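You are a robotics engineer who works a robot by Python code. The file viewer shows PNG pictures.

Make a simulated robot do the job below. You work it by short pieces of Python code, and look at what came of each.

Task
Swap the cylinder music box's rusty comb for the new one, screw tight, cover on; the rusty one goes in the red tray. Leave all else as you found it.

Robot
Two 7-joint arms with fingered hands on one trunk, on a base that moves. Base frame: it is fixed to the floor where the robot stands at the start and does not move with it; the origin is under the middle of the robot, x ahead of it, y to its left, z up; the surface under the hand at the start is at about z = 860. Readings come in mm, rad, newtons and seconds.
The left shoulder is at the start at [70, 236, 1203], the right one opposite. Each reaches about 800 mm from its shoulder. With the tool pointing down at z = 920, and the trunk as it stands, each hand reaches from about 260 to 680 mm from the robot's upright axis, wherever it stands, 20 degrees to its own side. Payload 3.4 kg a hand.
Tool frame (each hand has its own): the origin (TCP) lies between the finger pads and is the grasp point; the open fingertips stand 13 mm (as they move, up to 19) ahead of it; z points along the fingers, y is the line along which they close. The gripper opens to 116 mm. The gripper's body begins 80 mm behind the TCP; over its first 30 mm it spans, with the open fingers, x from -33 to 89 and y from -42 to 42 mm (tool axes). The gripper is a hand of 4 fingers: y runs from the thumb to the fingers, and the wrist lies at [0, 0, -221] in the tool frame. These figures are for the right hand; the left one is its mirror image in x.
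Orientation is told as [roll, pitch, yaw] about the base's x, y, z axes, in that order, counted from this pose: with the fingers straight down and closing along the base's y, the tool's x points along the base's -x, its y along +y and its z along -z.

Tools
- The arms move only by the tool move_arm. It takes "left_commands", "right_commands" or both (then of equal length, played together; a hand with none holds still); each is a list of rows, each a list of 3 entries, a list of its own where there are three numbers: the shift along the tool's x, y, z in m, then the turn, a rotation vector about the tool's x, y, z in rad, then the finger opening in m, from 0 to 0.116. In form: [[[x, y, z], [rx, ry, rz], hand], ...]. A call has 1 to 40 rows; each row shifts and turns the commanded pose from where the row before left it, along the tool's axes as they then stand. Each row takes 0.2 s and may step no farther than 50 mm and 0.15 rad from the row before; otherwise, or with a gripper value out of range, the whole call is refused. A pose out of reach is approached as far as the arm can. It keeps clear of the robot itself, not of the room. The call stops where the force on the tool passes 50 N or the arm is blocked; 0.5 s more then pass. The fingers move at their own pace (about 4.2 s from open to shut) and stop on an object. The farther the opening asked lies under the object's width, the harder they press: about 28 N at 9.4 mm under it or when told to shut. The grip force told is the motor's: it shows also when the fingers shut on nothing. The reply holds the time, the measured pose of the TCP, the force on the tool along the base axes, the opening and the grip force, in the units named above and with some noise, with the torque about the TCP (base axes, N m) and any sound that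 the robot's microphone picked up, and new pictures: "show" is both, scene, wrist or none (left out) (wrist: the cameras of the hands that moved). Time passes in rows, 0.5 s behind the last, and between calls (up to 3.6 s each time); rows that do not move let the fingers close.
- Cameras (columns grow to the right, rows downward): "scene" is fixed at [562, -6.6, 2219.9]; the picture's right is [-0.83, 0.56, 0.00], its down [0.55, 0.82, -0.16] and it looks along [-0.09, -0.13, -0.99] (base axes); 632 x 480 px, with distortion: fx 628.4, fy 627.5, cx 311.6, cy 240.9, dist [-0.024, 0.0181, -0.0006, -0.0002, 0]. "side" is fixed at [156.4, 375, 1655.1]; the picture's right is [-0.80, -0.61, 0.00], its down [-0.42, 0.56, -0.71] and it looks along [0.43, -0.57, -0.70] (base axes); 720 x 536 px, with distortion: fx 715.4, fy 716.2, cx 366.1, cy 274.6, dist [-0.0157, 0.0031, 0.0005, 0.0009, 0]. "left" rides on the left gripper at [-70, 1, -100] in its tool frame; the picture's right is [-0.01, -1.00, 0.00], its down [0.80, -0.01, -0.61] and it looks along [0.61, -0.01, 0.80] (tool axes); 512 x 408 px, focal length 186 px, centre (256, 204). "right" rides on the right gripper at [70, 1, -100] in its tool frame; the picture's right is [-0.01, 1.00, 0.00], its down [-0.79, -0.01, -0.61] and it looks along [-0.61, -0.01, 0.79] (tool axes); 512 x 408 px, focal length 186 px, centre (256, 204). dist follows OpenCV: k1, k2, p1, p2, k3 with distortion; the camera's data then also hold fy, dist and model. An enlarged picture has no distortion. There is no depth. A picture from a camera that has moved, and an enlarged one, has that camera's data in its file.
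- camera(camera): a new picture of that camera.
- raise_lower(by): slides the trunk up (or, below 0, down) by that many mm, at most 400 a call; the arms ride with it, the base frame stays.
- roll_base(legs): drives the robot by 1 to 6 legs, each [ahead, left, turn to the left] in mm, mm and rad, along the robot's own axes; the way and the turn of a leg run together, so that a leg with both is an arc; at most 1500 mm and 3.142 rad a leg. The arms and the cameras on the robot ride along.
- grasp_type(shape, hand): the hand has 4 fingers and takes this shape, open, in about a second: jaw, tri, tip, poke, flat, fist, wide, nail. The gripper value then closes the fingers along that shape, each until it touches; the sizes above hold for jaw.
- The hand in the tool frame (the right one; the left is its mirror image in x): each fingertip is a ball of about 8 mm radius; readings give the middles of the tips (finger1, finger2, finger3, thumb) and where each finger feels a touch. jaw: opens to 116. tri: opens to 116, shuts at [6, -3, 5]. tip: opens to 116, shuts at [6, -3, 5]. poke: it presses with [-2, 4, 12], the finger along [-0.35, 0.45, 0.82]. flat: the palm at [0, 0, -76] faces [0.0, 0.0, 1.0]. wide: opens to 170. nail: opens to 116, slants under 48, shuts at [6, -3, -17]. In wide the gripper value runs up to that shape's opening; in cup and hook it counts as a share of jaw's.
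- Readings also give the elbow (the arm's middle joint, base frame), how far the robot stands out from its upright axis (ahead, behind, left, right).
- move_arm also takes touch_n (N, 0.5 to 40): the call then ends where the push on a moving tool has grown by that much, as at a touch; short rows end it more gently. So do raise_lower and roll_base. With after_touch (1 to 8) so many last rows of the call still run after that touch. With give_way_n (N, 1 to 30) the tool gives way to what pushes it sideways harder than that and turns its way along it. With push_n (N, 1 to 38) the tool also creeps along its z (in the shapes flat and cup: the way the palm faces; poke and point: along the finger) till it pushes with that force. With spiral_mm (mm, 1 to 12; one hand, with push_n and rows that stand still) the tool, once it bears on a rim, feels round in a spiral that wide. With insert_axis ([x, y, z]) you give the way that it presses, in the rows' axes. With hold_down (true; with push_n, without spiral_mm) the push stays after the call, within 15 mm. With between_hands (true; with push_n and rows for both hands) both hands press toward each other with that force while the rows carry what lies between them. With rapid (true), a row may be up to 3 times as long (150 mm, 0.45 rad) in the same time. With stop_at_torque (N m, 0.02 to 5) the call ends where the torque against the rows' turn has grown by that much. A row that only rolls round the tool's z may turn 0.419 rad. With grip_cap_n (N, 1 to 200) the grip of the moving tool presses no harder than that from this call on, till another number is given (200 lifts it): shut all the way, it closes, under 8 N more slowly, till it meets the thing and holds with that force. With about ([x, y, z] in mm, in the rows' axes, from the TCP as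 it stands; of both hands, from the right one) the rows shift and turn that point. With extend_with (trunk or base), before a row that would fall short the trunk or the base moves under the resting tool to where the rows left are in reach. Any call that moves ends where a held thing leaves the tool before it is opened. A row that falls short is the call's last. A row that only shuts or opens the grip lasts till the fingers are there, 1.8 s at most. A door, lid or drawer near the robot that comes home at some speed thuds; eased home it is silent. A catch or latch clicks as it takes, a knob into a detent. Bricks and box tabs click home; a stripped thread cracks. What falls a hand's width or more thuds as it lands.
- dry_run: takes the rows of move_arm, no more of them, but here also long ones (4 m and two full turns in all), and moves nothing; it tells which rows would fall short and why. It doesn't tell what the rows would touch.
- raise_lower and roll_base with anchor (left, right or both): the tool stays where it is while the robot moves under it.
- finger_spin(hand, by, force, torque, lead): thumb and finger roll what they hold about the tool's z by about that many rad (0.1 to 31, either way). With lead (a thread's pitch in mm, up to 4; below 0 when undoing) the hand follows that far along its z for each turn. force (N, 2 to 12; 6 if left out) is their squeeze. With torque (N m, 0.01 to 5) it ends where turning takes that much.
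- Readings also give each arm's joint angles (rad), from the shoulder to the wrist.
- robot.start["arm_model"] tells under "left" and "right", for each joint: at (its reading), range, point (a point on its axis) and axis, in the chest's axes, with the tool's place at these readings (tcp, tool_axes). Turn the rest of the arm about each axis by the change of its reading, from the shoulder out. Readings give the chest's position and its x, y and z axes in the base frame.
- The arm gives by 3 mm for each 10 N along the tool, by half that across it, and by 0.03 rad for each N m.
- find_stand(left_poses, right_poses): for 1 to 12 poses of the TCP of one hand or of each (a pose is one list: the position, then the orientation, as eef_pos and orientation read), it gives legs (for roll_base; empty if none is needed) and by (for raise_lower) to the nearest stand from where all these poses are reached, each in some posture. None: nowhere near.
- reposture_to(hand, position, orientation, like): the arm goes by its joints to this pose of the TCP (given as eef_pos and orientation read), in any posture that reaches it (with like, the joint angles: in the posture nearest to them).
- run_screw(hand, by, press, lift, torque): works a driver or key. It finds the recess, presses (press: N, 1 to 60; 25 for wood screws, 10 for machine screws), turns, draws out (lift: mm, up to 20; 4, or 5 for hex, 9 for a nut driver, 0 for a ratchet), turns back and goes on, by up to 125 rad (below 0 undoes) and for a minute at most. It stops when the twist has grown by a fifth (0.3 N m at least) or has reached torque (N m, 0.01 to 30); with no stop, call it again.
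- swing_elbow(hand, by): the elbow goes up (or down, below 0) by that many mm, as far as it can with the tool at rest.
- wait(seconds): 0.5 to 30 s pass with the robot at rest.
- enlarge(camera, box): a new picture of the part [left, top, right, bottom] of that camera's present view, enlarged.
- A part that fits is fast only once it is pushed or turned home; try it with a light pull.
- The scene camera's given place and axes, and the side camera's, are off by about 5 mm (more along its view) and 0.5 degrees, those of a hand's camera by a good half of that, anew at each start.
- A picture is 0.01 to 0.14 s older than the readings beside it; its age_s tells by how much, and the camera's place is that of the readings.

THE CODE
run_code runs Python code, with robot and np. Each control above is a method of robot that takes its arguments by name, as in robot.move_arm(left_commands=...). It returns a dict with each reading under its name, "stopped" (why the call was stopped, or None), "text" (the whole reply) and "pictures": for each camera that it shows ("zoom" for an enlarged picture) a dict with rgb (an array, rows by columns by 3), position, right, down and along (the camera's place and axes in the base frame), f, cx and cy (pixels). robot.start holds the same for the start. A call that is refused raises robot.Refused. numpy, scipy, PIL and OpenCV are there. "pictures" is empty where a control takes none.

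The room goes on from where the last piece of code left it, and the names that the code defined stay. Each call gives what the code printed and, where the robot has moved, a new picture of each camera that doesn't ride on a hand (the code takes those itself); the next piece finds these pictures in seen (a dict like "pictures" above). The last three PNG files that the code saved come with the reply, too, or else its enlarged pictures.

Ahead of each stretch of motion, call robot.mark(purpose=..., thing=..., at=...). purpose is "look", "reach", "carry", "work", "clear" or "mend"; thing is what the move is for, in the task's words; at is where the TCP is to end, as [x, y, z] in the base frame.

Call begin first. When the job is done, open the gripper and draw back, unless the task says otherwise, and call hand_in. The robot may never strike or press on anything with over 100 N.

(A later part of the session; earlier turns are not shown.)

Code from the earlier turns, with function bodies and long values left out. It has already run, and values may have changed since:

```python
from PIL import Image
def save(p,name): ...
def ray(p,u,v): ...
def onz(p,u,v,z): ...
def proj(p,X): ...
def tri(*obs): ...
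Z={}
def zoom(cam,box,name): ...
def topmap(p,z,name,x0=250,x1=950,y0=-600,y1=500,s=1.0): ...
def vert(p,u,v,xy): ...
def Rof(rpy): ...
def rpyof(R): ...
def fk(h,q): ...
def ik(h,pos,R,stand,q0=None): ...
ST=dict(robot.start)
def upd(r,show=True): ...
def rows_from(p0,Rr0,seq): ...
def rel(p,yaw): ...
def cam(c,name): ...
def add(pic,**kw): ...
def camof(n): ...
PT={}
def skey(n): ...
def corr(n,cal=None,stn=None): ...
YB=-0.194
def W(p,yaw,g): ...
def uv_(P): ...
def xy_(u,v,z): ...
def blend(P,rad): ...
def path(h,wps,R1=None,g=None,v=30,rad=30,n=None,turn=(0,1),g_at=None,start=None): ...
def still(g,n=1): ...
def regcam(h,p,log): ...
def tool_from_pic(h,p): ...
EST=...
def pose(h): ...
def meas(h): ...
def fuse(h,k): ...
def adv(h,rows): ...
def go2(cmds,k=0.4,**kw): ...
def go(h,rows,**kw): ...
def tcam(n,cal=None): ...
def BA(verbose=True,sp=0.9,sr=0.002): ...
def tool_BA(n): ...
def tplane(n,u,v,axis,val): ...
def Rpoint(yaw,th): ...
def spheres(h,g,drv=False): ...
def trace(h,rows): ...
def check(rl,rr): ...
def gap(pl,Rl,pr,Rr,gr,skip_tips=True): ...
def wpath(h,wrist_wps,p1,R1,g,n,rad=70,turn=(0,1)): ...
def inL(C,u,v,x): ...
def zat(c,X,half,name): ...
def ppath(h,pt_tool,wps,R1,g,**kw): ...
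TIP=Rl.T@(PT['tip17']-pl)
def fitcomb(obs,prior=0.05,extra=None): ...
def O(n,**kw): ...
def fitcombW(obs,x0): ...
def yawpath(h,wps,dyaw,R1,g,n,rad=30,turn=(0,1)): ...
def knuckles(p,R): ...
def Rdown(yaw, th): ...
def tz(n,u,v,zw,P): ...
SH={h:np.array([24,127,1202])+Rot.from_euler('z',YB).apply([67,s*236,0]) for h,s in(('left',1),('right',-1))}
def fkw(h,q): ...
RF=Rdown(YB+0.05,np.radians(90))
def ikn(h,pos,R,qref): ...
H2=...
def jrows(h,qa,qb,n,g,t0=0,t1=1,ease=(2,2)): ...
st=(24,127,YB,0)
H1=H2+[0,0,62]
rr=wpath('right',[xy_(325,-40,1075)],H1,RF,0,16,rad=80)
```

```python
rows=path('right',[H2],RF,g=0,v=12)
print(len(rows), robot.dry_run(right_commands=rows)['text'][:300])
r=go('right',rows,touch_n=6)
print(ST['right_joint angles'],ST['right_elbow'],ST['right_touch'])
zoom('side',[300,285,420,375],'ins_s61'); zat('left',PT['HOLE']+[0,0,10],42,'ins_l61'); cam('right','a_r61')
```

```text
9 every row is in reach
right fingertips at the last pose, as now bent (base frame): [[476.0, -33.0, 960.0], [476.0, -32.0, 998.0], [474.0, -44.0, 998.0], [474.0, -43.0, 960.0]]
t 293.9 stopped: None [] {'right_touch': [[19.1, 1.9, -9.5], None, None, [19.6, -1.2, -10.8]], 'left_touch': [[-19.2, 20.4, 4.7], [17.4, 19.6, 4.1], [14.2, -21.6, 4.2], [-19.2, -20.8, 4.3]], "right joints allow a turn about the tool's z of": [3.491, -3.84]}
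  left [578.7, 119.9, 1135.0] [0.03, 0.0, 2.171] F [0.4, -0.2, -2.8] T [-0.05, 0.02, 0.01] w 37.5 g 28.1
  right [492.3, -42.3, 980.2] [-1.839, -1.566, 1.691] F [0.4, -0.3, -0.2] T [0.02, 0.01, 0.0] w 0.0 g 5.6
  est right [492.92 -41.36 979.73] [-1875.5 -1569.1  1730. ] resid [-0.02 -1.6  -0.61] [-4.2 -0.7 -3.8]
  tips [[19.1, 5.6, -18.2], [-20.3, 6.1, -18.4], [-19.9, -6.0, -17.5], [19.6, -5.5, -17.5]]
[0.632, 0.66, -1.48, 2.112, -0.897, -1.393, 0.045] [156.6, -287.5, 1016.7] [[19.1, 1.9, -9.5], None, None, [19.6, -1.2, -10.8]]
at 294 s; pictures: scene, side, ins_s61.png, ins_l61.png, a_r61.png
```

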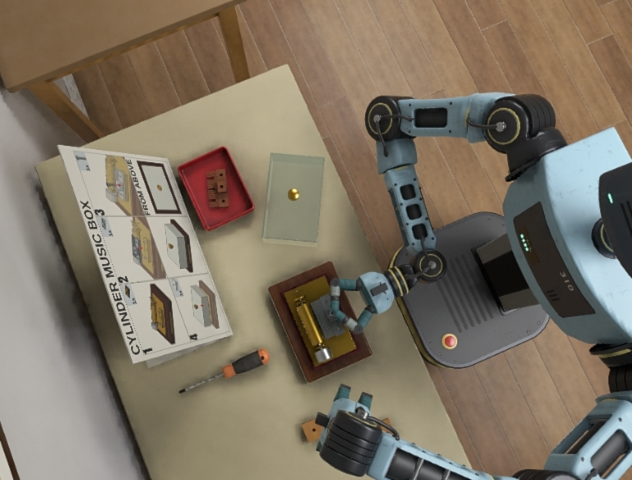

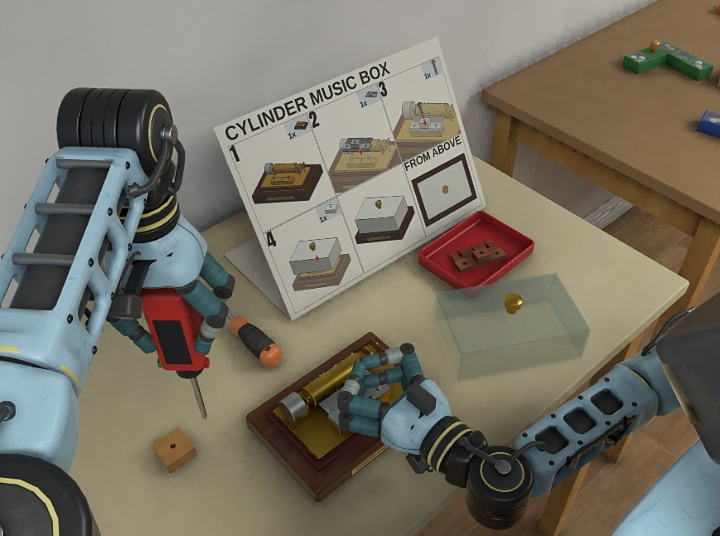

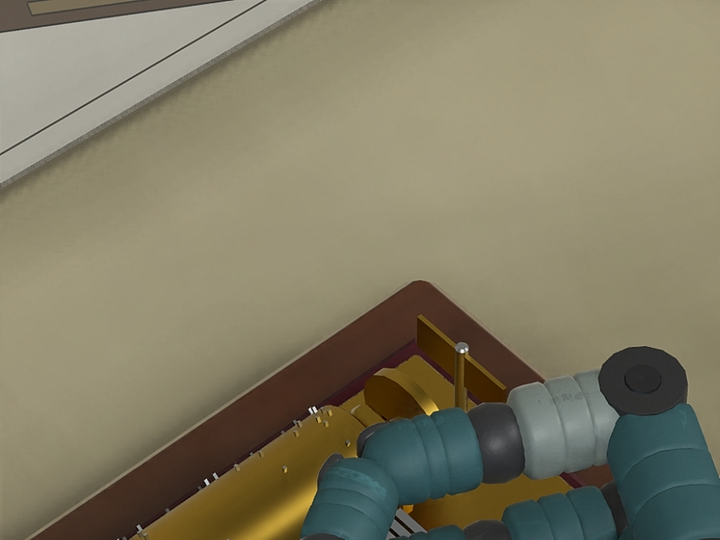

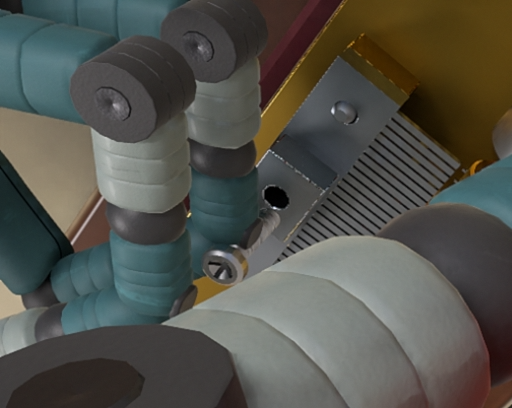

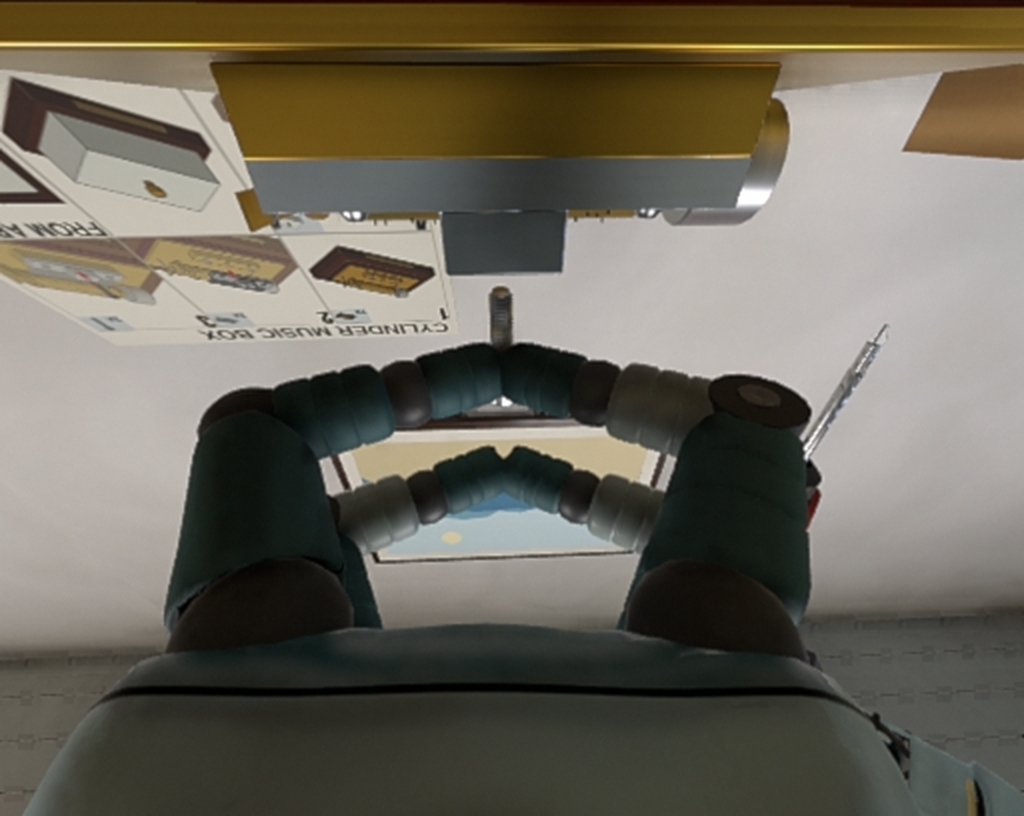

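```python
zoom('side',[310,360,410,435],'ins_s61'); p=zat('left',PT['HOLE']+[0,0,10],20,'ins_l61'); zoom('right',[205,95,299,170],'ins_r61')
print(p['rgb'].shape,p['f'],p['position'])
```

```text
(408, 512, 3) 2367.7 [ 541.   177.3 1235.5]
at 294 s; pictures: ins_s61.png, ins_l61.png, ins_r61.png
```

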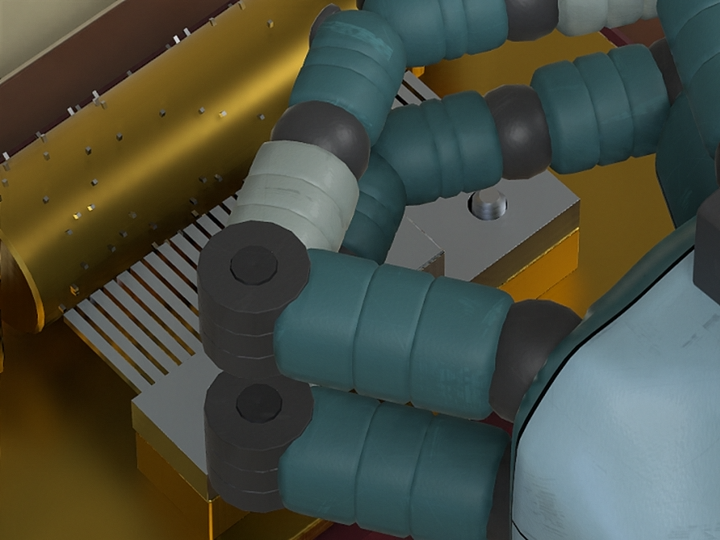

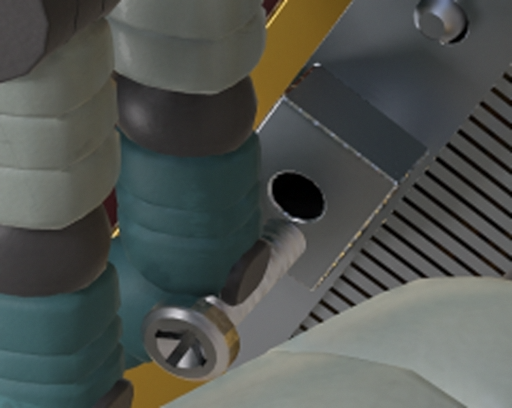

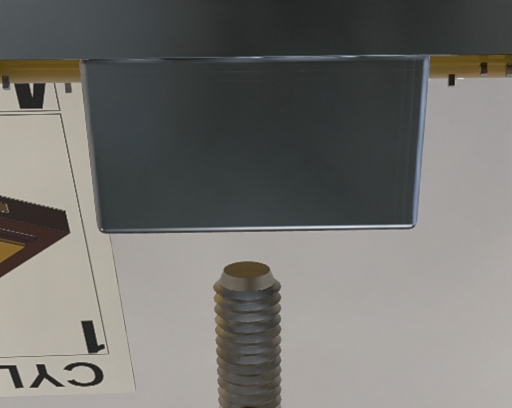

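```python
L=corr('ins_l61'); Rr_=corr('ins_r61')
hl=onz(L,297,196,933.8); print('hole by left',uv_(hl),uv_(PT['HOLE']))
c1=onz(L,285,96,933.8); c2=onz(L,397,184,933.8); c3=onz(L,316,290,933.8); print('boss corners',uv_(c1),uv_(c2),uv_(c3))
# right cam: boss front edge
def onu(p,u,v,U):
    o,d=ray(p,u,v); a=uv_(o); b=uv_(o+d)-a; t=(U-a[0])/b[0]; return a+t*b
Uf=uv_(PT['HOLE'])[0]+(uv_(c1)[0]-uv_(hl)[0])
a=onu(Rr_,99,233,Uf); b=onu(Rr_,416,229,Uf); print('front edge',a,b,(a+b)/2,np.linalg.norm(a-b))
for U in(477,478.6,480,482): print(U,'tip by right',onu(Rr_,247,270,U),'shaft',onu(Rr_,250,400,U))
for z in(941,943,945): print(z,'tip by left',uv_(onz(L,288,235,z))-uv_(hl))
for z in(973,975,977): print(z,'head by left',uv_(onz(L,184,346,z))-uv_(hl))
im=Image.fromarray(Z['ins_l61']['rgb']).crop((130,150,350,400)).resize((880,1000),Image.BICUBIC); im.save('c.png')
```

```text
hole by left [480.3  52.9 933.8] [479.05  54.45 933.97]
boss corners [471.78  65.03 933.8 ] [488.99  64.77 933.8 ] [489.53  41.69 933.8 ]
front edge [470.52  42.24 933.68] [470.52  66.14 933.82] [470.52  54.19 933.75] 23.906139019294443
477 tip by right [477.    53.35 939.02] shaft [477.    53.35 950.95]
478.6 tip by right [478.6   53.37 939.59] shaft [478.6   53.38 951.75]
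480 tip by right [480.    53.39 940.09] shaft [480.    53.39 952.45]
482 tip by right [482.    53.42 940.8 ] shaft [482.    53.42 953.45]
941 tip by left [ 2.49 -0.83  7.2 ]
943 tip by left [2.59 0.69 9.2 ]
945 tip by left [ 2.7   2.22 11.2 ]
973 head by left [ 2.75 -0.09 39.2 ]
975 head by left [ 2.86  1.62 41.2 ]
977 head by left [ 2.98  3.33 43.2 ]
at 294 s; pictures: c.png
```

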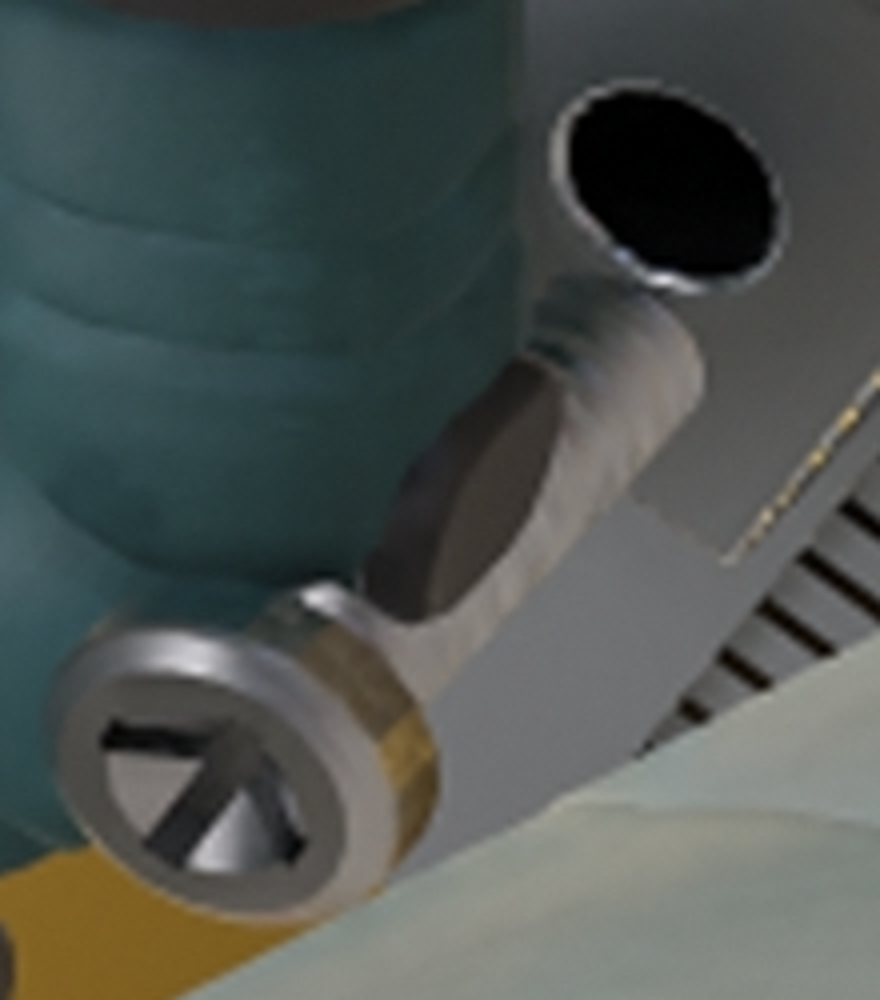

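```python
print(uv_(onz(L,283.7,236,941.5))-uv_(hl), uv_(onz(L,180,347.5,972.5))-uv_(hl))
p0,R0=pose('right'); U=np.array([np.cos(YB),np.sin(YB),0]); V=np.array([-np.sin(YB),np.cos(YB),0])
d=-2.1*U+0.8*V
seq=[(p0+0.5*d+[0,0,-1],R0,0),(p0+d+[0,0,-2.2],R0,0),(p0+d+[0,0,-3.5],R0,0),(p0+d+[0,0,-4.7],R0,0)]
r=go('right',rows_from(p0,R0,seq),touch_n=2.5)
zat('left',PT['HOLE']+[0,0,10],20,'ins_l62'); zoom('right',[205,95,299,170],'ins_r62')
```

```text
[ 2.18 -1.02  7.7 ] [ 2.48 -1.09 38.7 ]
t 295.3 stopped: None [] {'right_touch': [[18.4, 0.5, -9.8], None, None, [19.6, -2.4, -9.8]], 'left_touch': [[-18.3, 21.2, 4.7], [16.5, 20.2, 3.9], [15.4, -21.9, 3.9], [-19.2, -21.1, 4.2]], "right joints allow a turn about the tool's z of": [3.491, -3.84]}
  left [578.7, 119.9, 1135.0] [0.03, 0.0, 2.171] F [-0.9, -0.3, -1.6] T [0.0, 0.03, 0.01] w 37.5 g 28.3
  right [491.1, -39.6, 973.7] [-1.734, -1.568, 1.588] F [-0.4, 0.1, 0.6] T [0.0, 0.02, 0.02] w 0.0 g 6.1
  est right [491.14 -40.2  974.67] [ -20.4 -314.   -19.9] resid [ 0.33 -0.07 -0.91] [ -58.3 -784.4  -57.4]
  tips [[19.1, 5.6, -18.2], [-20.3, 6.1, -18.4], [-19.9, -6.0, -17.5], [19.6, -5.5, -17.5]]
at 295 s; pictures: scene, side, ins_l62.png, ins_r62.png
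```

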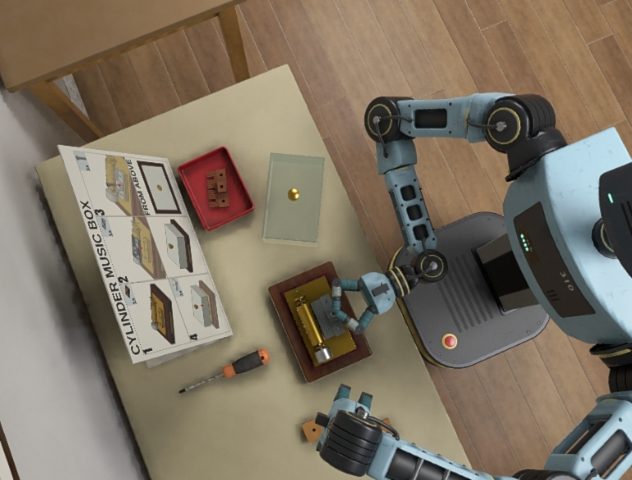

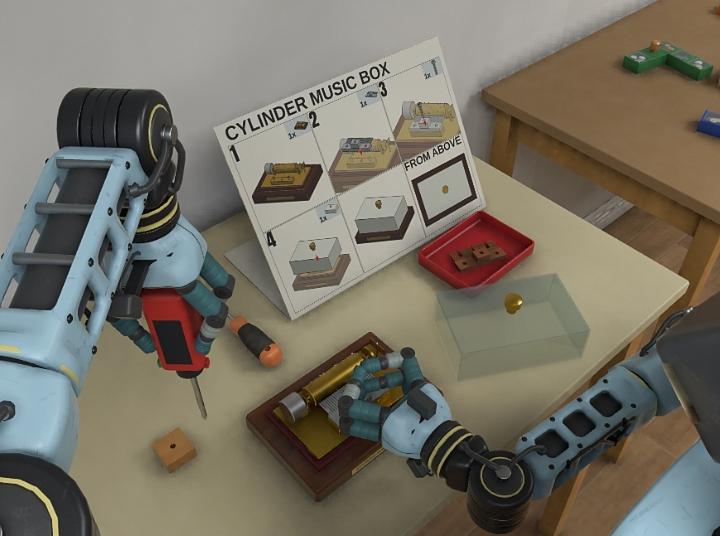

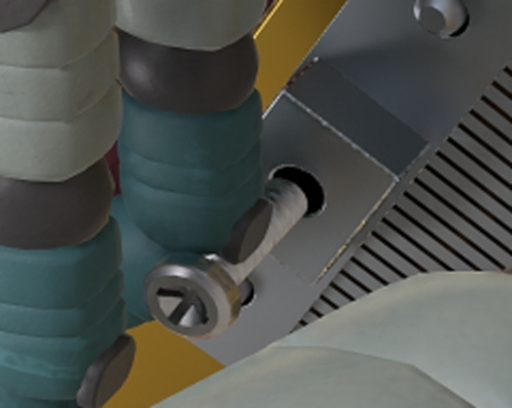

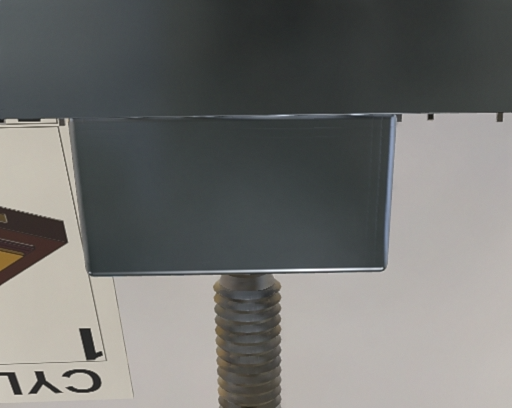

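```python
print(EST['right'][1]); print(Rof(ST['right_orientation']))
```

```text
[[ 0.31  0.16  0.94]
 [-0.03  0.99 -0.16]
 [-0.95  0.02  0.31]]
[[ 0.99  0.15 -0.02]
 [-0.15  0.98 -0.14]
 [ 0.    0.14  0.99]]
at 295 s; pictures: none, as the robot has not moved
```

```python
Rkeep=R0.copy(); R0=np.diag([-1.,1,-1])
EST['right']=(EST['right'][0],Rkeep); fuse('right',0.3); print(EST['right'][1])
L=corr('ins_l62'); Rr_=corr('ins_r62')
hl=onz(L,297,191,933.8); print('hole',uv_(hl))
a=onu(Rr_,89,275,Uf); b=onu(Rr_,386,270,Uf); print('front edge',a,b,(a+b)/2,np.linalg.norm(a-b))
print('tip by right',onu(Rr_,247,270,479))
for z in(966,967,968): print(z,'head by left',uv_(onz(L,181.5,304,z))-uv_(hl))
im=Image.fromarray(Z['ins_l62']['rgb']).crop((130,130,350,380)).resize((880,1000),Image.BICUBIC); im.save('c.png')
```

```text
est right [491.2  -40.22 974.5 ] [-1917.2 -1568.9  1771.3] resid [ 0.2  -0.04 -0.55] [-0.5 -0.3 -1.3]
[[ 0.    0.15  0.99]
 [-0.    0.99 -0.15]
 [-1.   -0.    0.  ]]
hole [480.33  52.91 933.8 ]
front edge [470.52  41.94 933.62] [470.52  65.52 933.74] [470.52  53.73 933.68] 23.57361994377194
tip by right [479.    54.53 936.52]
966 head by left [-0.47 -1.2  32.2 ]
967 head by left [-0.4  -0.36 33.2 ]
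968 head by left [-0.33  0.48 34.2 ]
at 295 s; pictures: c.png
```

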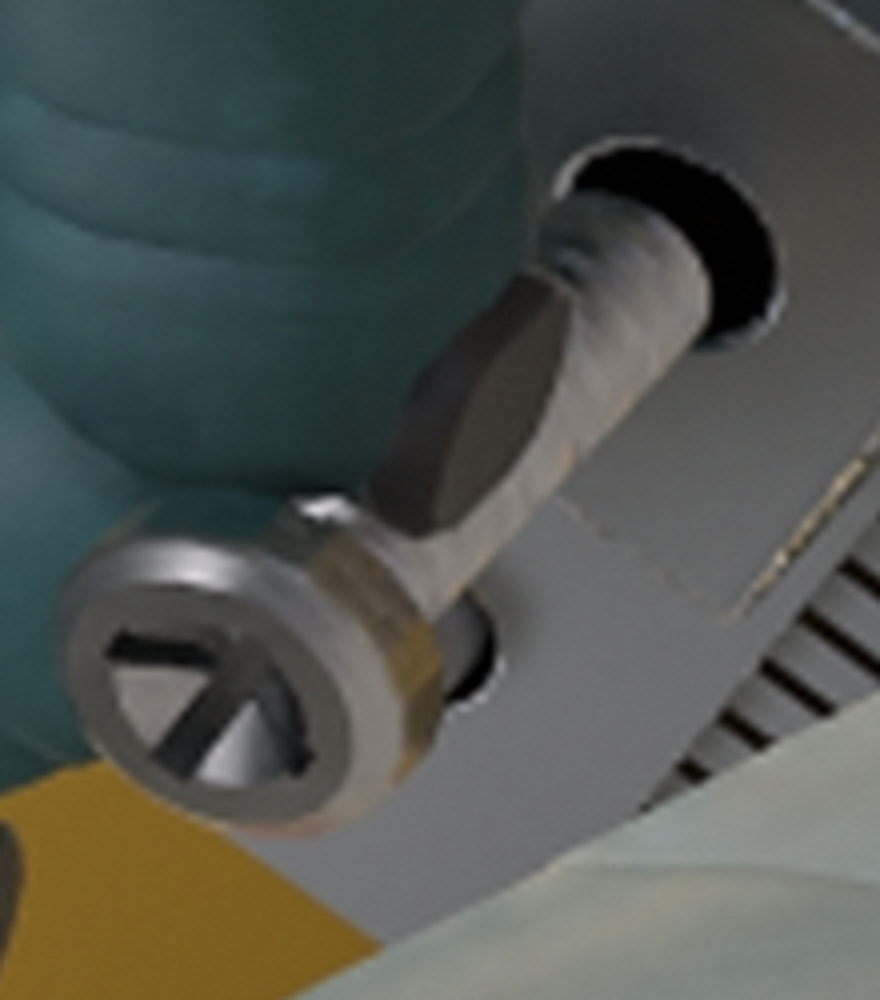

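```python
p0,Ra=pose('right'); d=0.3*U-0.7*V
seq=[(p0+d+[0,0,-z],Ra,0) for z in (0.8,2,3.3,4.6,6,7.5,9,10.3)]
robot.mark(purpose='carry',thing='screw',at=[float(x) for x in seq[-1][0]])
r=go('right',rows_from(p0,Ra,seq),touch_n=2.5)
zat('left',PT['HOLE']+[0,0,10],20,'ins_l63'); zoom('right',[195,110,309,201],'ins_r63')
```

```text
t 297.3 stopped: None [] {'right_touch': [[19.1, 1.5, -10.5], None, None, [19.7, -2.7, -9.9]], 'left_touch': [[-19.3, 21.3, 4.6], [17.4, 19.8, 3.8], [15.6, -21.9, 3.5], [-19.2, -20.7, 3.8]], "right joints allow a turn about the tool's z of": [3.491, -3.84]}
  left [578.6, 119.9, 1135.0] [0.03, 0.0, 2.171] F [-0.2, -0.4, -3.5] T [0.0, -0.04, -0.01] w 37.5 g 27.5
  right [491.9, -41.2, 963.9] [-1.726, -1.567, 1.577] F [-0.4, -0.5, 0.0] T [0.04, 0.0, 0.02] w 0.0 g 5.8
  est right [491.34 -41.03 964.22] [-1769.2 -1568.4  1622.2] resid [-0.07 -0.17  0.04] [-1.4  0.6 -2.7]
  tips [[19.1, 5.6, -18.2], [-20.3, 6.1, -18.4], [-19.9, -6.0, -17.5], [19.6, -5.5, -17.5]]
at 297 s; pictures: scene, side, ins_l63.png, ins_r63.png
```

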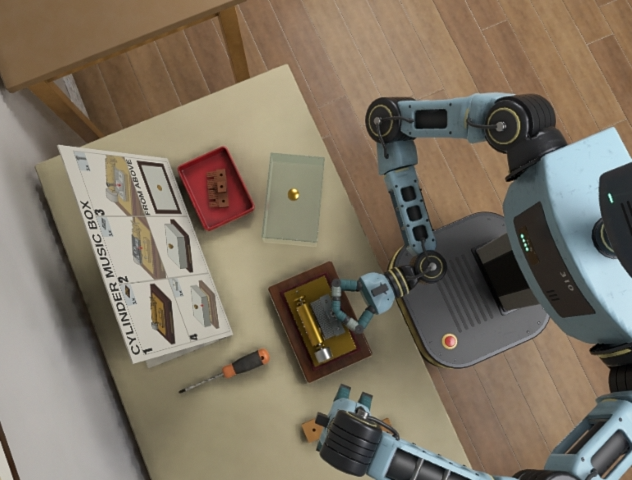

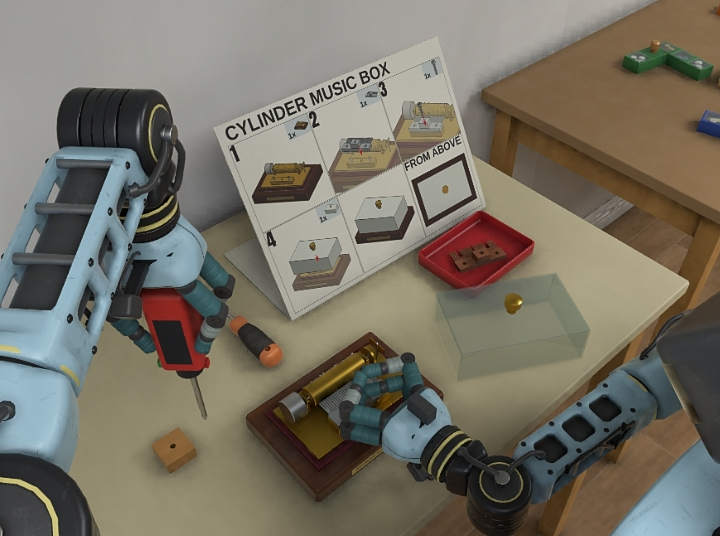

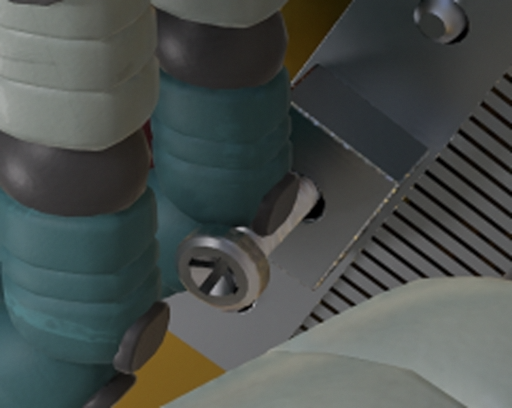

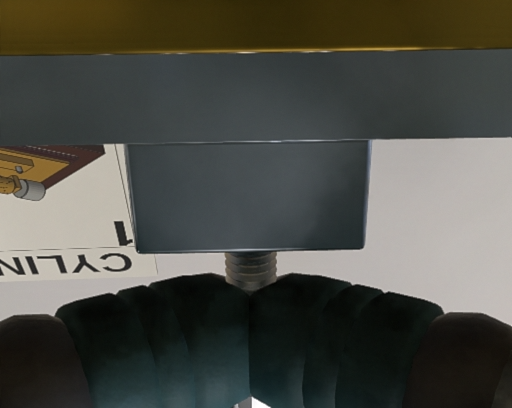

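```python
robot.mark(purpose='clear',thing='screw',at=[float(x) for x in pose('right')[0]+[0,0,80]])
r=go('right',still(20,1),grip_cap_n=200)
print(r.get('heard'))
zat('left',PT['HOLE']+[0,0,10],20,'ins_l64'); zoom('right',[195,110,309,201],'ins_r64')
```

```text
t 298.5 stopped: None [] {'right_mean force': [0.06, -0.05, 0.27], 'left_mean force': [0.08, -0.02, -3.26], 'left_touch': [[-19.2, 20.6, 4.5], [17.1, 19.1, 4.1], [15.5, -21.7, 3.9], [-19.1, -20.1, 4.0]], "right joints allow a turn about the tool's z of": [3.491, -3.84]}
  left [578.7, 119.9, 1135.0] [0.03, 0.0, 2.171] F [0.2, -0.4, -2.9] T [0.01, 0.02, 0.0] w 37.5 g 28.2
  right [492.0, -41.2, 963.9] [-1.733, -1.567, 1.585] F [0.1, 0.1, 0.5] T [0.02, 0.05, 0.01] w 19.8 g 0.0
  est right [491.34 -41.08 964.23] [-1711.5 -1568.1  1564. ] resid [ 0.01 -0.11  0.03] [-0.9  0.4 -1.2]
  tips [[18.8, 18.0, -17.7], [-19.5, 17.9, -18.0], [-19.1, -17.6, -16.6], [18.3, -17.8, -17.9]]
None
at 299 s; pictures: scene, side, ins_l64.png, ins_r64.png
```

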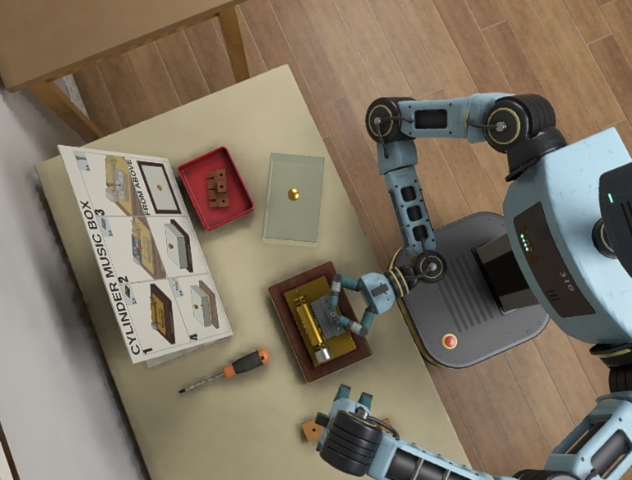

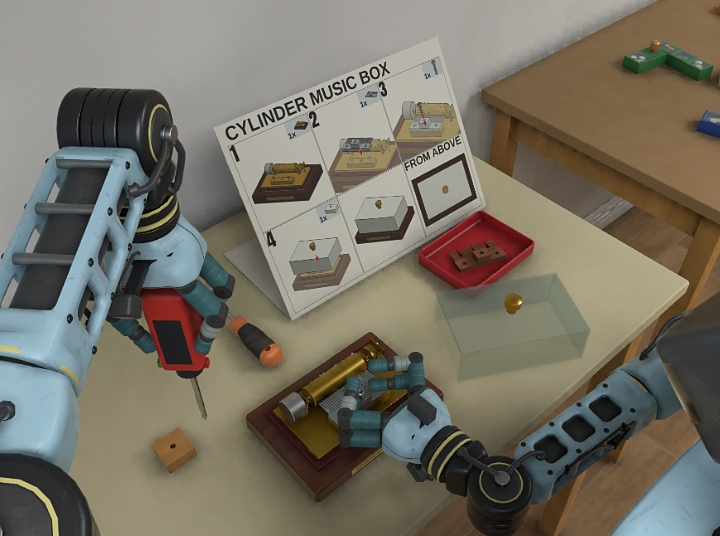

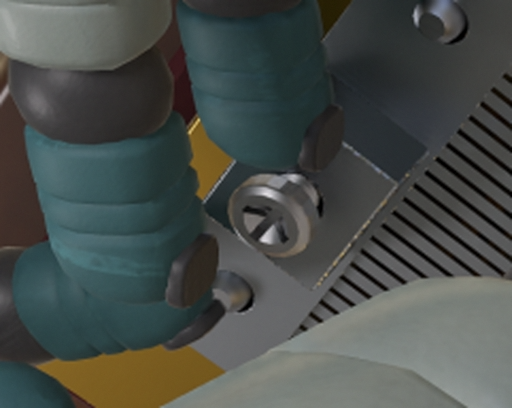

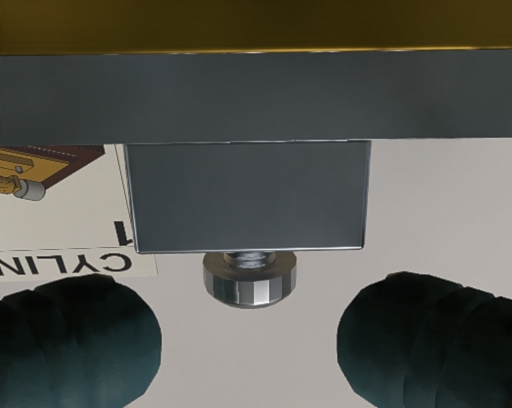

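```python
Rr_=corr('ins_r64'); L=corr('ins_l64')
a=onu(Rr_,135,253,Uf); b=onu(Rr_,365,249,Uf); print('front edge mid',(a+b)/2)
print('head front top',onu(Rr_,251,308,475.5),'head front bottom',onu(Rr_,251,281,474))
hl=onz(L,297,196,933.8)
for z in(942,942.7,943.5): print(uv_(onz(L,266,222,z))-uv_(hl))
print(ST['right_joint angles'],SH,st)
```

```text
front edge mid [470.52  54.03 934.02]
head front top [475.5   53.98 943.64] head front bottom [474.    54.03 939.35]
[-0.51 -0.52  8.2 ]
[-0.47  0.02  8.9 ]
[-0.42  0.63  9.7 ]
[0.63, 0.651, -1.517, 2.075, -0.925, -1.4, 0.087] {'left': array([ 135.24,  345.66, 1202.  ]), 'right': array([  44.25, -117.49, 1202.  ])} (24, 127, -0.194, 0)
at 299 s; pictures: none, as the robot has not moved
```

```python
qn=np.array(ST['right_joint angles'])
def Rdn(yaw): return Rof([0,0,yaw])
def track(h,q,seq):
    out=[]
    for p,R,_ in seq: q=ikn(h,p,R,q); out.append(q)
    return np.array(out)
YC=YB-0.49
for name,yw in(('+',YC+np.pi/2),('-',YC-np.pi/2)):
    rows=path('right',[xy_(491,54,1053),xy_(470,-60,1053),xy_(455,-207,1000)],Rdn(yw),g=50,n=20,turn=(0.25,1))
    Q=track('right',qn,trace('right',rows)); print(name); print(Q[::2].round(2))
    print(robot.dry_run(right_commands=rows)['text'][:400])
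```

```text
+
[[ 0.64  0.66 -1.51  2.08 -0.9  -1.39  0.09]
 [ 0.67  0.67 -1.48  2.15 -0.85 -1.41  0.02]
 [ 0.71  0.7  -1.42  2.26 -0.75 -1.44 -0.08]
 [ 0.74  0.87 -1.38  2.4  -0.64 -1.39 -0.1 ]
 [ 0.83  1.17 -1.3   2.55 -0.24 -1.19 -0.21]
 [ 1.02  1.44 -1.18  2.55  0.52 -0.93 -0.67]
 [ 1.16  1.43 -1.1   2.34  1.24 -1.1  -1.35]
 [ 1.24  1.28 -1.1   2.08  1.48 -1.46 -1.72]
 [ 1.29  1.18 -1.15  1.88  1.51 -1.69 -1.95]
 [ 1.28  1.19 -1.17  1.83  1.5  -1.73 -2.05]]
right hand would fall short: row 9, 10, 11, 12, 13, 14, 15, 16, 17, 18, 19 (row 9: joint 4 at its end (1 is at the shoulder); short by 14.0 mm and 0.105 rad; another posture of the arm reaches the last pose; with extend_with the robot looks for a place from which the rows are in reach)
right fingertips at the last pose, as now bent (base frame): [[381.0, -294.0, 1017.0], [405.0, -264.0, 1016.0], [
-
[[ 0.64  0.66 -1.51  2.08 -0.9  -1.39  0.09]
 [ 0.67  0.67 -1.48  2.15 -0.85 -1.41  0.02]
 [ 0.71  0.7  -1.42  2.26 -0.75 -1.44 -0.08]
 [ 0.71  0.8  -1.37  2.37 -0.68 -1.47 -0.06]
 [ 0.66  0.77 -1.22  2.43 -0.51 -1.7   0.02]
 [ 0.61  0.6  -0.93  2.4  -0.25 -2.01  0.12]
 [ 0.58  0.41 -0.56  2.26 -0.03 -2.26  0.24]
 [ 0.59  0.27 -0.21  2.06  0.1  -2.41  0.34]
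 [ 0.62  0.22  0.04  1.89  0.17 -2.47  0.4 ]
 [ 0.62  0.25  0.13  1.83  0.19 -2.47  0.39]]
every row is in reach
right fingertips at the last pose, as now bent (base frame): [[433.0, -287.0, 1017.0], [409.0, -317.0, 1016.0], [381.0, -294.0, 1016.0], [405.0, -265.0, 1017.0]]
at 299 s; pictures: scene, side
```

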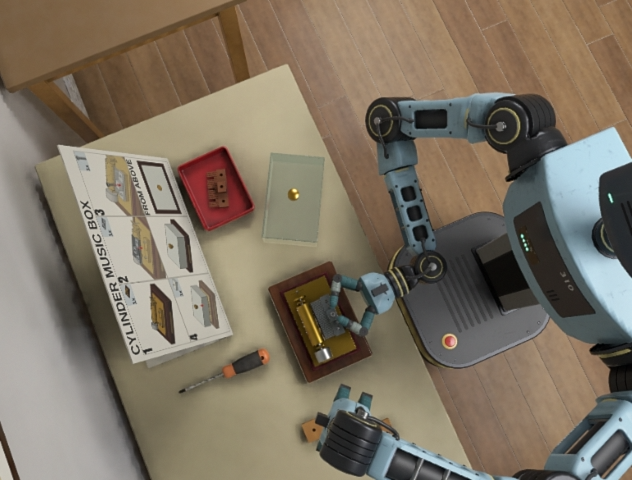

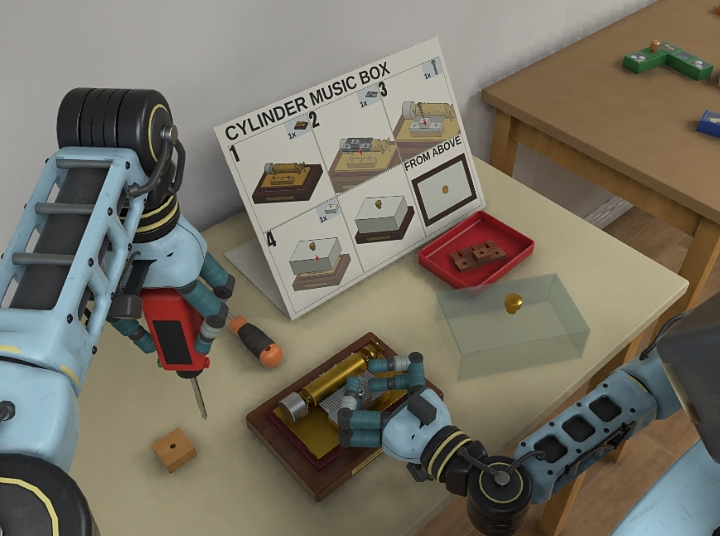

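```python
print(TIP)
YL=-0.144; RL=Rof([0.013,0.005,YL]); HEAD=np.array([PT['HOLE'][0],PT['HOLE'][1],943.0])
PL=HEAD+[0,0,27]-RL@TIP
GRN=PL+RL@np.array([-0.5,-31,51]); ax=RL[:,1]
RP=Rdown(YB+0.5,np.pi/2); FT=np.array([-19,34,5.]); PR=GRN-ax*(8+9)-RP@FT
print(uv_(PL),uv_(GRN),uv_(PR))
n=22
rl=yawpath('left',[PL],YL-2.1706,RL,0,n)
p0,_=pose('right')
rr=path('right',[p0+[0,0,75],PR],RP,g=52,n=18,rad=35,turn=(0.25,1),g_at=lambda s:20 if s<14 else 52)+still(52,n-18)
check(rl,rr)
print(track('right',qn,trace('right',rr))[::3].round(2)); print(track('left',np.array(ST['left_joint angles']),trace('left',rl))[::3].round(2))
print(robot.dry_run(left_commands=rl,right_commands=rr)['text'][:400])
```

```text
[ -1.5   -2.03 155.54]
[ 478.33   54.42 1125.56] [ 480.09   24.13 1074.16] [ 492.85  -25.08 1054.94]
L [ 543.  227. 1136.] R [490.  54. 966.] gap 130.0 wristR 346.0 lowR 870.0
L [ 541.  222. 1135.] R [490.  54. 971.] gap 125.0 wristR 343.0 lowR 875.0
L [ 539.  215. 1135.] R [490.  54. 979.] gap 113.0 wristR 338.0 lowR 883.0
L [ 535.  205. 1134.] R [490.  54. 988.] gap 104.0 wristR 331.0 lowR 892.0
L [ 532.  196. 1134.] R [490.  54. 998.] gap 95.0 wristR 325.0 lowR 902.0
L [ 528.  187. 1133.] R [ 490.   54. 1007.] gap 83.0 wristR 319.0 lowR 911.0
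L [ 525.  178. 1133.] R [ 490.   52. 1017.] gap 74.0 wristR 310.0 lowR 921.0
L [ 521.  169. 1132.] R [ 490.   48. 1025.] gap 69.0 wristR 300.0 lowR 929.0
L [ 518.  160. 1132.] R [ 490.   42. 1032.] gap 64.0 wristR 290.0 lowR 936.0
L [ 514.  151. 1131.] R [ 491.   34. 1038.] gap 61.0 wristR 281.0 lowR 942.0
L [ 511.  141. 1131.] R [ 491.   26. 1043.] gap 60.0 wristR 275.0 lowR 947.0
L [ 508.  132. 1130.] R [ 491.   17. 1046.] gap 59.0 wristR 272.0 lowR 950.0
L [ 504.  123. 1130.] R [ 492.    8. 1048.] gap 59.0 wristR 271.0 lowR 952.0
L [ 501.  114. 1129.] R [ 492.   -2. 1050.] gap 58.0 wristR 273.0 lowR 954.0
L [ 497.  105. 1129.] R [ 492.  -11. 1052.] gap 57.0 wristR 275.0 lowR 956.0
L [ 494.   96. 1128.] R [ 493.  -19. 1054.] gap 53.0 wristR 276.0 lowR 958.0
L [ 490.   86. 1127.] R [ 493.  -24. 1055.] gap 47.0 wristR 276.0 lowR 959.0
L [ 487.   77. 1127.] R [ 493.  -25. 1055.] gap 38.0 wristR 276.0 lowR 959.0
L [ 483.   68. 1126.] R [ 493.  -25. 1055.] gap 27.0 wristR 276.0 lowR 959.0
L [ 481.   61. 1126.] R [ 493.  -25. 1055.] gap 18.0 wristR 276.0 lowR 959.0
L [ 479.   56. 1126.] R [ 493.  -25. 1055.] gap 14.0 wristR 276.0 lowR 959.0
L [ 478.   54. 1126.] R [ 493.  -25. 1055.] gap 12.0 wristR 276.0 lowR 959.0
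[[ 0.64  0.66 -1.51  2.07 -0.91 -1.39  0.09]
 [ 0.66  0.67 -1.48  2.14 -0.86 -1.4   0.03]
 [ 0.7   0.72 -1.45  2.23 -0.79 -1.39 -0.02]
 [ 0.75  0.93 -1.42  2.34 -0.72 -1.17  0.04]
 [ 0.78  1.18 -1.39  2.38 -0.75 -0.84  0.22]
 [ 0.79  1.34 -1.35  2.36 -0.89 -0.62  0.45]
 [ 0.78  1.37 -1.35  2.36 -0.92 -0.6   0.49]
 [ 0.78  1.37 -1.35  2.36 -0.92 -0.6   0.49]]
[[ 1.89  0.32 -1.59  1.11 -1.3   1.78  1.59]
 [ 1.88  0.28 -1.57  1.12 -1.31  1.79  1.36]
 [ 1.87  0.22 -1.54  1.11 -1.32  1.79  1.05]
 [ 1.86  0.15 -1.52  1.1  -1.33  1.8   0.74]
 [ 1.85  0.08 -1.5   1.08 -1.34  1.8   0.43]
 [ 1.85  0.01 -1.49  1.05 -1.36  1.8   0.1 ]
 [ 1.84 -0.07 -1.47  1.   -1.37  1.8  -0.23]
 [ 1.84 -0.12 -1.46  0.97 -1.38  1.8  -0.4 ]]
every row is in reach
left fingertips at the last pose, as now bent (base frame): [[504.0, -15.0, 1122.0], [466.0, -12.0, 1122.0], [459.0, -60.0, 1121.0], [496.0, -66.0, 1122.0]]
right fingertips at the last pose, as now bent (base frame): [[456.0, -107.0, 1036.0], [457.0, -107.0, 1074.0], [468.0, -142.0, 1074.0], [467.0, -142.0, 1036.0]]
at 299 s; pictures: scene, side
```

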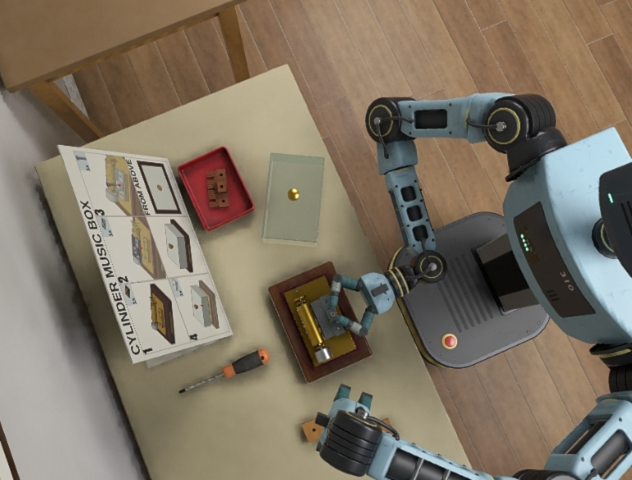

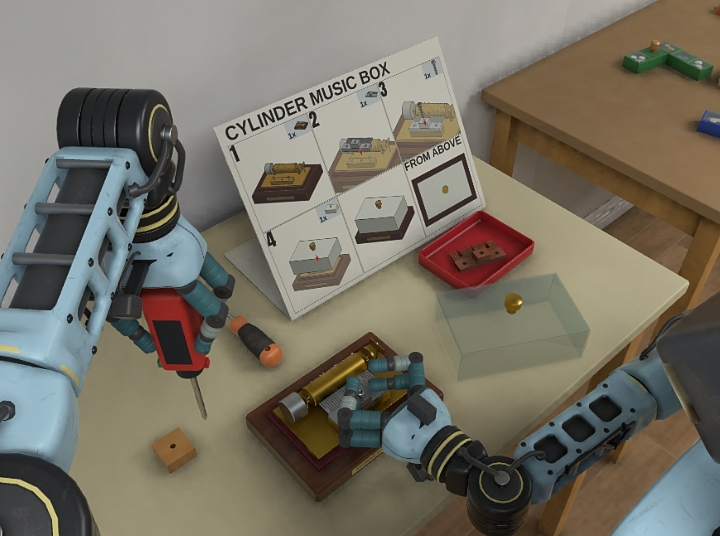

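```python
RP=Rdown(YB+0.42,np.pi/2); FT=np.array([-19,66,5.]); PR=GRN-ax*(8+11)-RP@FT
rr=path('right',[p0+[0,0,75],PR],RP,g=116,n=18,rad=35,turn=(0.25,1),g_at=lambda s:20 if s<10 else 116)+still(116,n-18)
check(rl,rr)
print(track('right',qn,trace('right',rr))[::3].round(2))
t=robot.dry_run(left_commands=rl,right_commands=rr)['text']; print(t[:200])
if t.startswith('every row'):
    robot.mark(purpose='reach',thing="driver's direction bar",at=[float(x) for x in PR])
    r=go2({'left':rl,'right':rr})
    print(ST['right_joint angles'],ST['left_joint angles'])
    cam('left','a_l65'); cam('right','a_r65'); zoom('side',[280,280,460,415],'bar_s65')
```

```text
L [ 543.  227. 1136.] R [490.  54. 966.] gap 130.0 wristR 346.0 lowR 870.0
L [ 541.  222. 1135.] R [490.  54. 972.] gap 125.0 wristR 342.0 lowR 876.0
L [ 539.  215. 1135.] R [490.  54. 982.] gap 88.0 wristR 336.0 lowR 886.0
L [ 535.  205. 1134.] R [490.  54. 993.] gap 79.0 wristR 328.0 lowR 897.0
L [ 532.  196. 1134.] R [ 490.   54. 1005.] gap 70.0 wristR 321.0 lowR 909.0
L [ 528.  187. 1133.] R [ 490.   52. 1017.] gap 62.0 wristR 313.0 lowR 920.0
L [ 525.  178. 1133.] R [ 491.   47. 1027.] gap 53.0 wristR 303.0 lowR 931.0
L [ 521.  169. 1132.] R [ 492.   38. 1035.] gap 49.0 wristR 293.0 lowR 938.0
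L [ 518.  160. 1132.] R [ 493.   28. 1040.] gap 47.0 wristR 284.0 lowR 944.0
L [ 514.  151. 1131.] R [ 494.   17. 1044.] gap 48.0 wristR 277.0 lowR 948.0
L [ 511.  141. 1131.] R [ 496.    6. 1046.] gap 49.0 wristR 272.0 lowR 950.0
L [ 508.  132. 1130.] R [ 497.   -6. 1048.] gap 51.0 wristR 271.0 lowR 952.0
L [ 504.  123. 1130.] R [ 499.  -17. 1049.] gap 54.0 wristR 271.0 lowR 953.0
L [ 501.  114. 1129.] R [ 500.  -28. 1051.] gap 55.0 wristR 274.0 lowR 955.0
L [ 497.  105. 1129.] R [ 501.  -40. 1052.] gap 56.0 wristR 277.0 lowR 956.0
L [ 494.   96. 1128.] R [ 502.  -49. 1054.] gap 53.0 wristR 279.0 lowR 958.0
L [ 490.   86. 1127.] R [ 503.  -55. 1055.] gap 49.0 wristR 280.0 lowR 959.0
L [ 487.   77. 1127.] R [ 503.  -57. 1055.] gap 39.0 wristR 281.0 lowR 959.0
L [ 483.   68. 1126.] R [ 503.  -57. 1055.] gap 29.0 wristR 281.0 lowR 959.0
L [ 481.   61. 1126.] R [ 503.  -57. 1055.] gap 20.0 wristR 281.0 lowR 959.0
L [ 479.   56. 1126.] R [ 503.  -57. 1055.] gap 16.0 wristR 281.0 lowR 959.0
L [ 478.   54. 1126.] R [ 503.  -57. 1055.] gap 14.0 wristR 281.0 lowR 959.0
[[ 0.64  0.66 -1.51  2.07 -0.91 -1.39  0.09]
 [ 0.67  0.67 -1.48  2.15 -0.85 -1.41  0.02]
 [ 0.71  0.74 -1.43  2.26 -0.77 -1.39 -0.04]
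 [ 0.75  0.97 -1.4   2.36 -0.7  -1.18  0.05]
 [ 0.77  1.23 -1.37  2.38 -0.75 -0.86  0.24]
 [ 0.77  1.39 -1.34  2.35 -0.89 -0.66  0.48]
 [ 0.77  1.42 -1.33  2.34 -0.91 -0.63  0.52]
 [ 0.77  1.42 -1.33  2.34 -0.91 -0.63  0.52]]
every row is in reach
left fingertips at the last pose, as now bent (base frame): [[504.0, -15.0, 1122.0], [466.0, -12.0, 1122.0], [459.0, -60.0, 1121.0], [496.0, -66.0, 1122.0]]
right fingertips at t
t 304.5 stopped: None [] {"left joints allow a turn about the tool's z of": [2.618, -3.491], 'left_touch': [[-18.9, 20.4, 5.1], [17.3, 20.3, 4.7], [15.2, -21.8, 4.3], [-18.9, -20.9, 4.1]], "right joints allow a turn about the tool's z of": [5.411, -3.491]}
  left [481.5, -37.7, 1125.6] [0.012, 0.006, -0.147] F [-0.9, -0.2, -3.4] T [0.0, 0.02, -0.02] w 37.5 g 28.0
  right [483.1, -151.3, 1054.6] [1.448, -1.566, -1.22] F [-0.5, 0.3, 0.8] T [0.0, -0.01, 0.01] w 115.1 g 0.1
  est left [ 480.41  -38.66 1125.49] [  13.     5.6 -144.8] resid [ 1.41  0.39 -0.17] [ 0.3  1.4 -2.1]
  tips [[-18.6, 26.5, 4.5], [19.2, 23.5, 4.6], [18.9, -24.9, 3.9], [-18.5, -24.9, 2.9]]
  est right [ 482.74 -152.61 1054.96] [ 1406.2 -1568.6 -1179.6] resid [-0.45  1.28  0.12] [5.2 2.1 1.5]
  tips [[19.0, 66.1, 4.4], [-18.5, 66.2, 3.5], [-18.5, -65.7, 4.6], [19.2, -66.1, 3.5]]
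[0.717, 1.414, -1.285, 2.363, -0.913, -0.644, 0.503] [1.838, -0.089, -1.452, 1.021, -1.389, 1.801, -0.375]
at 304 s; pictures: scene, side, a_l65.png, a_r65.png, bar_s65.png
```

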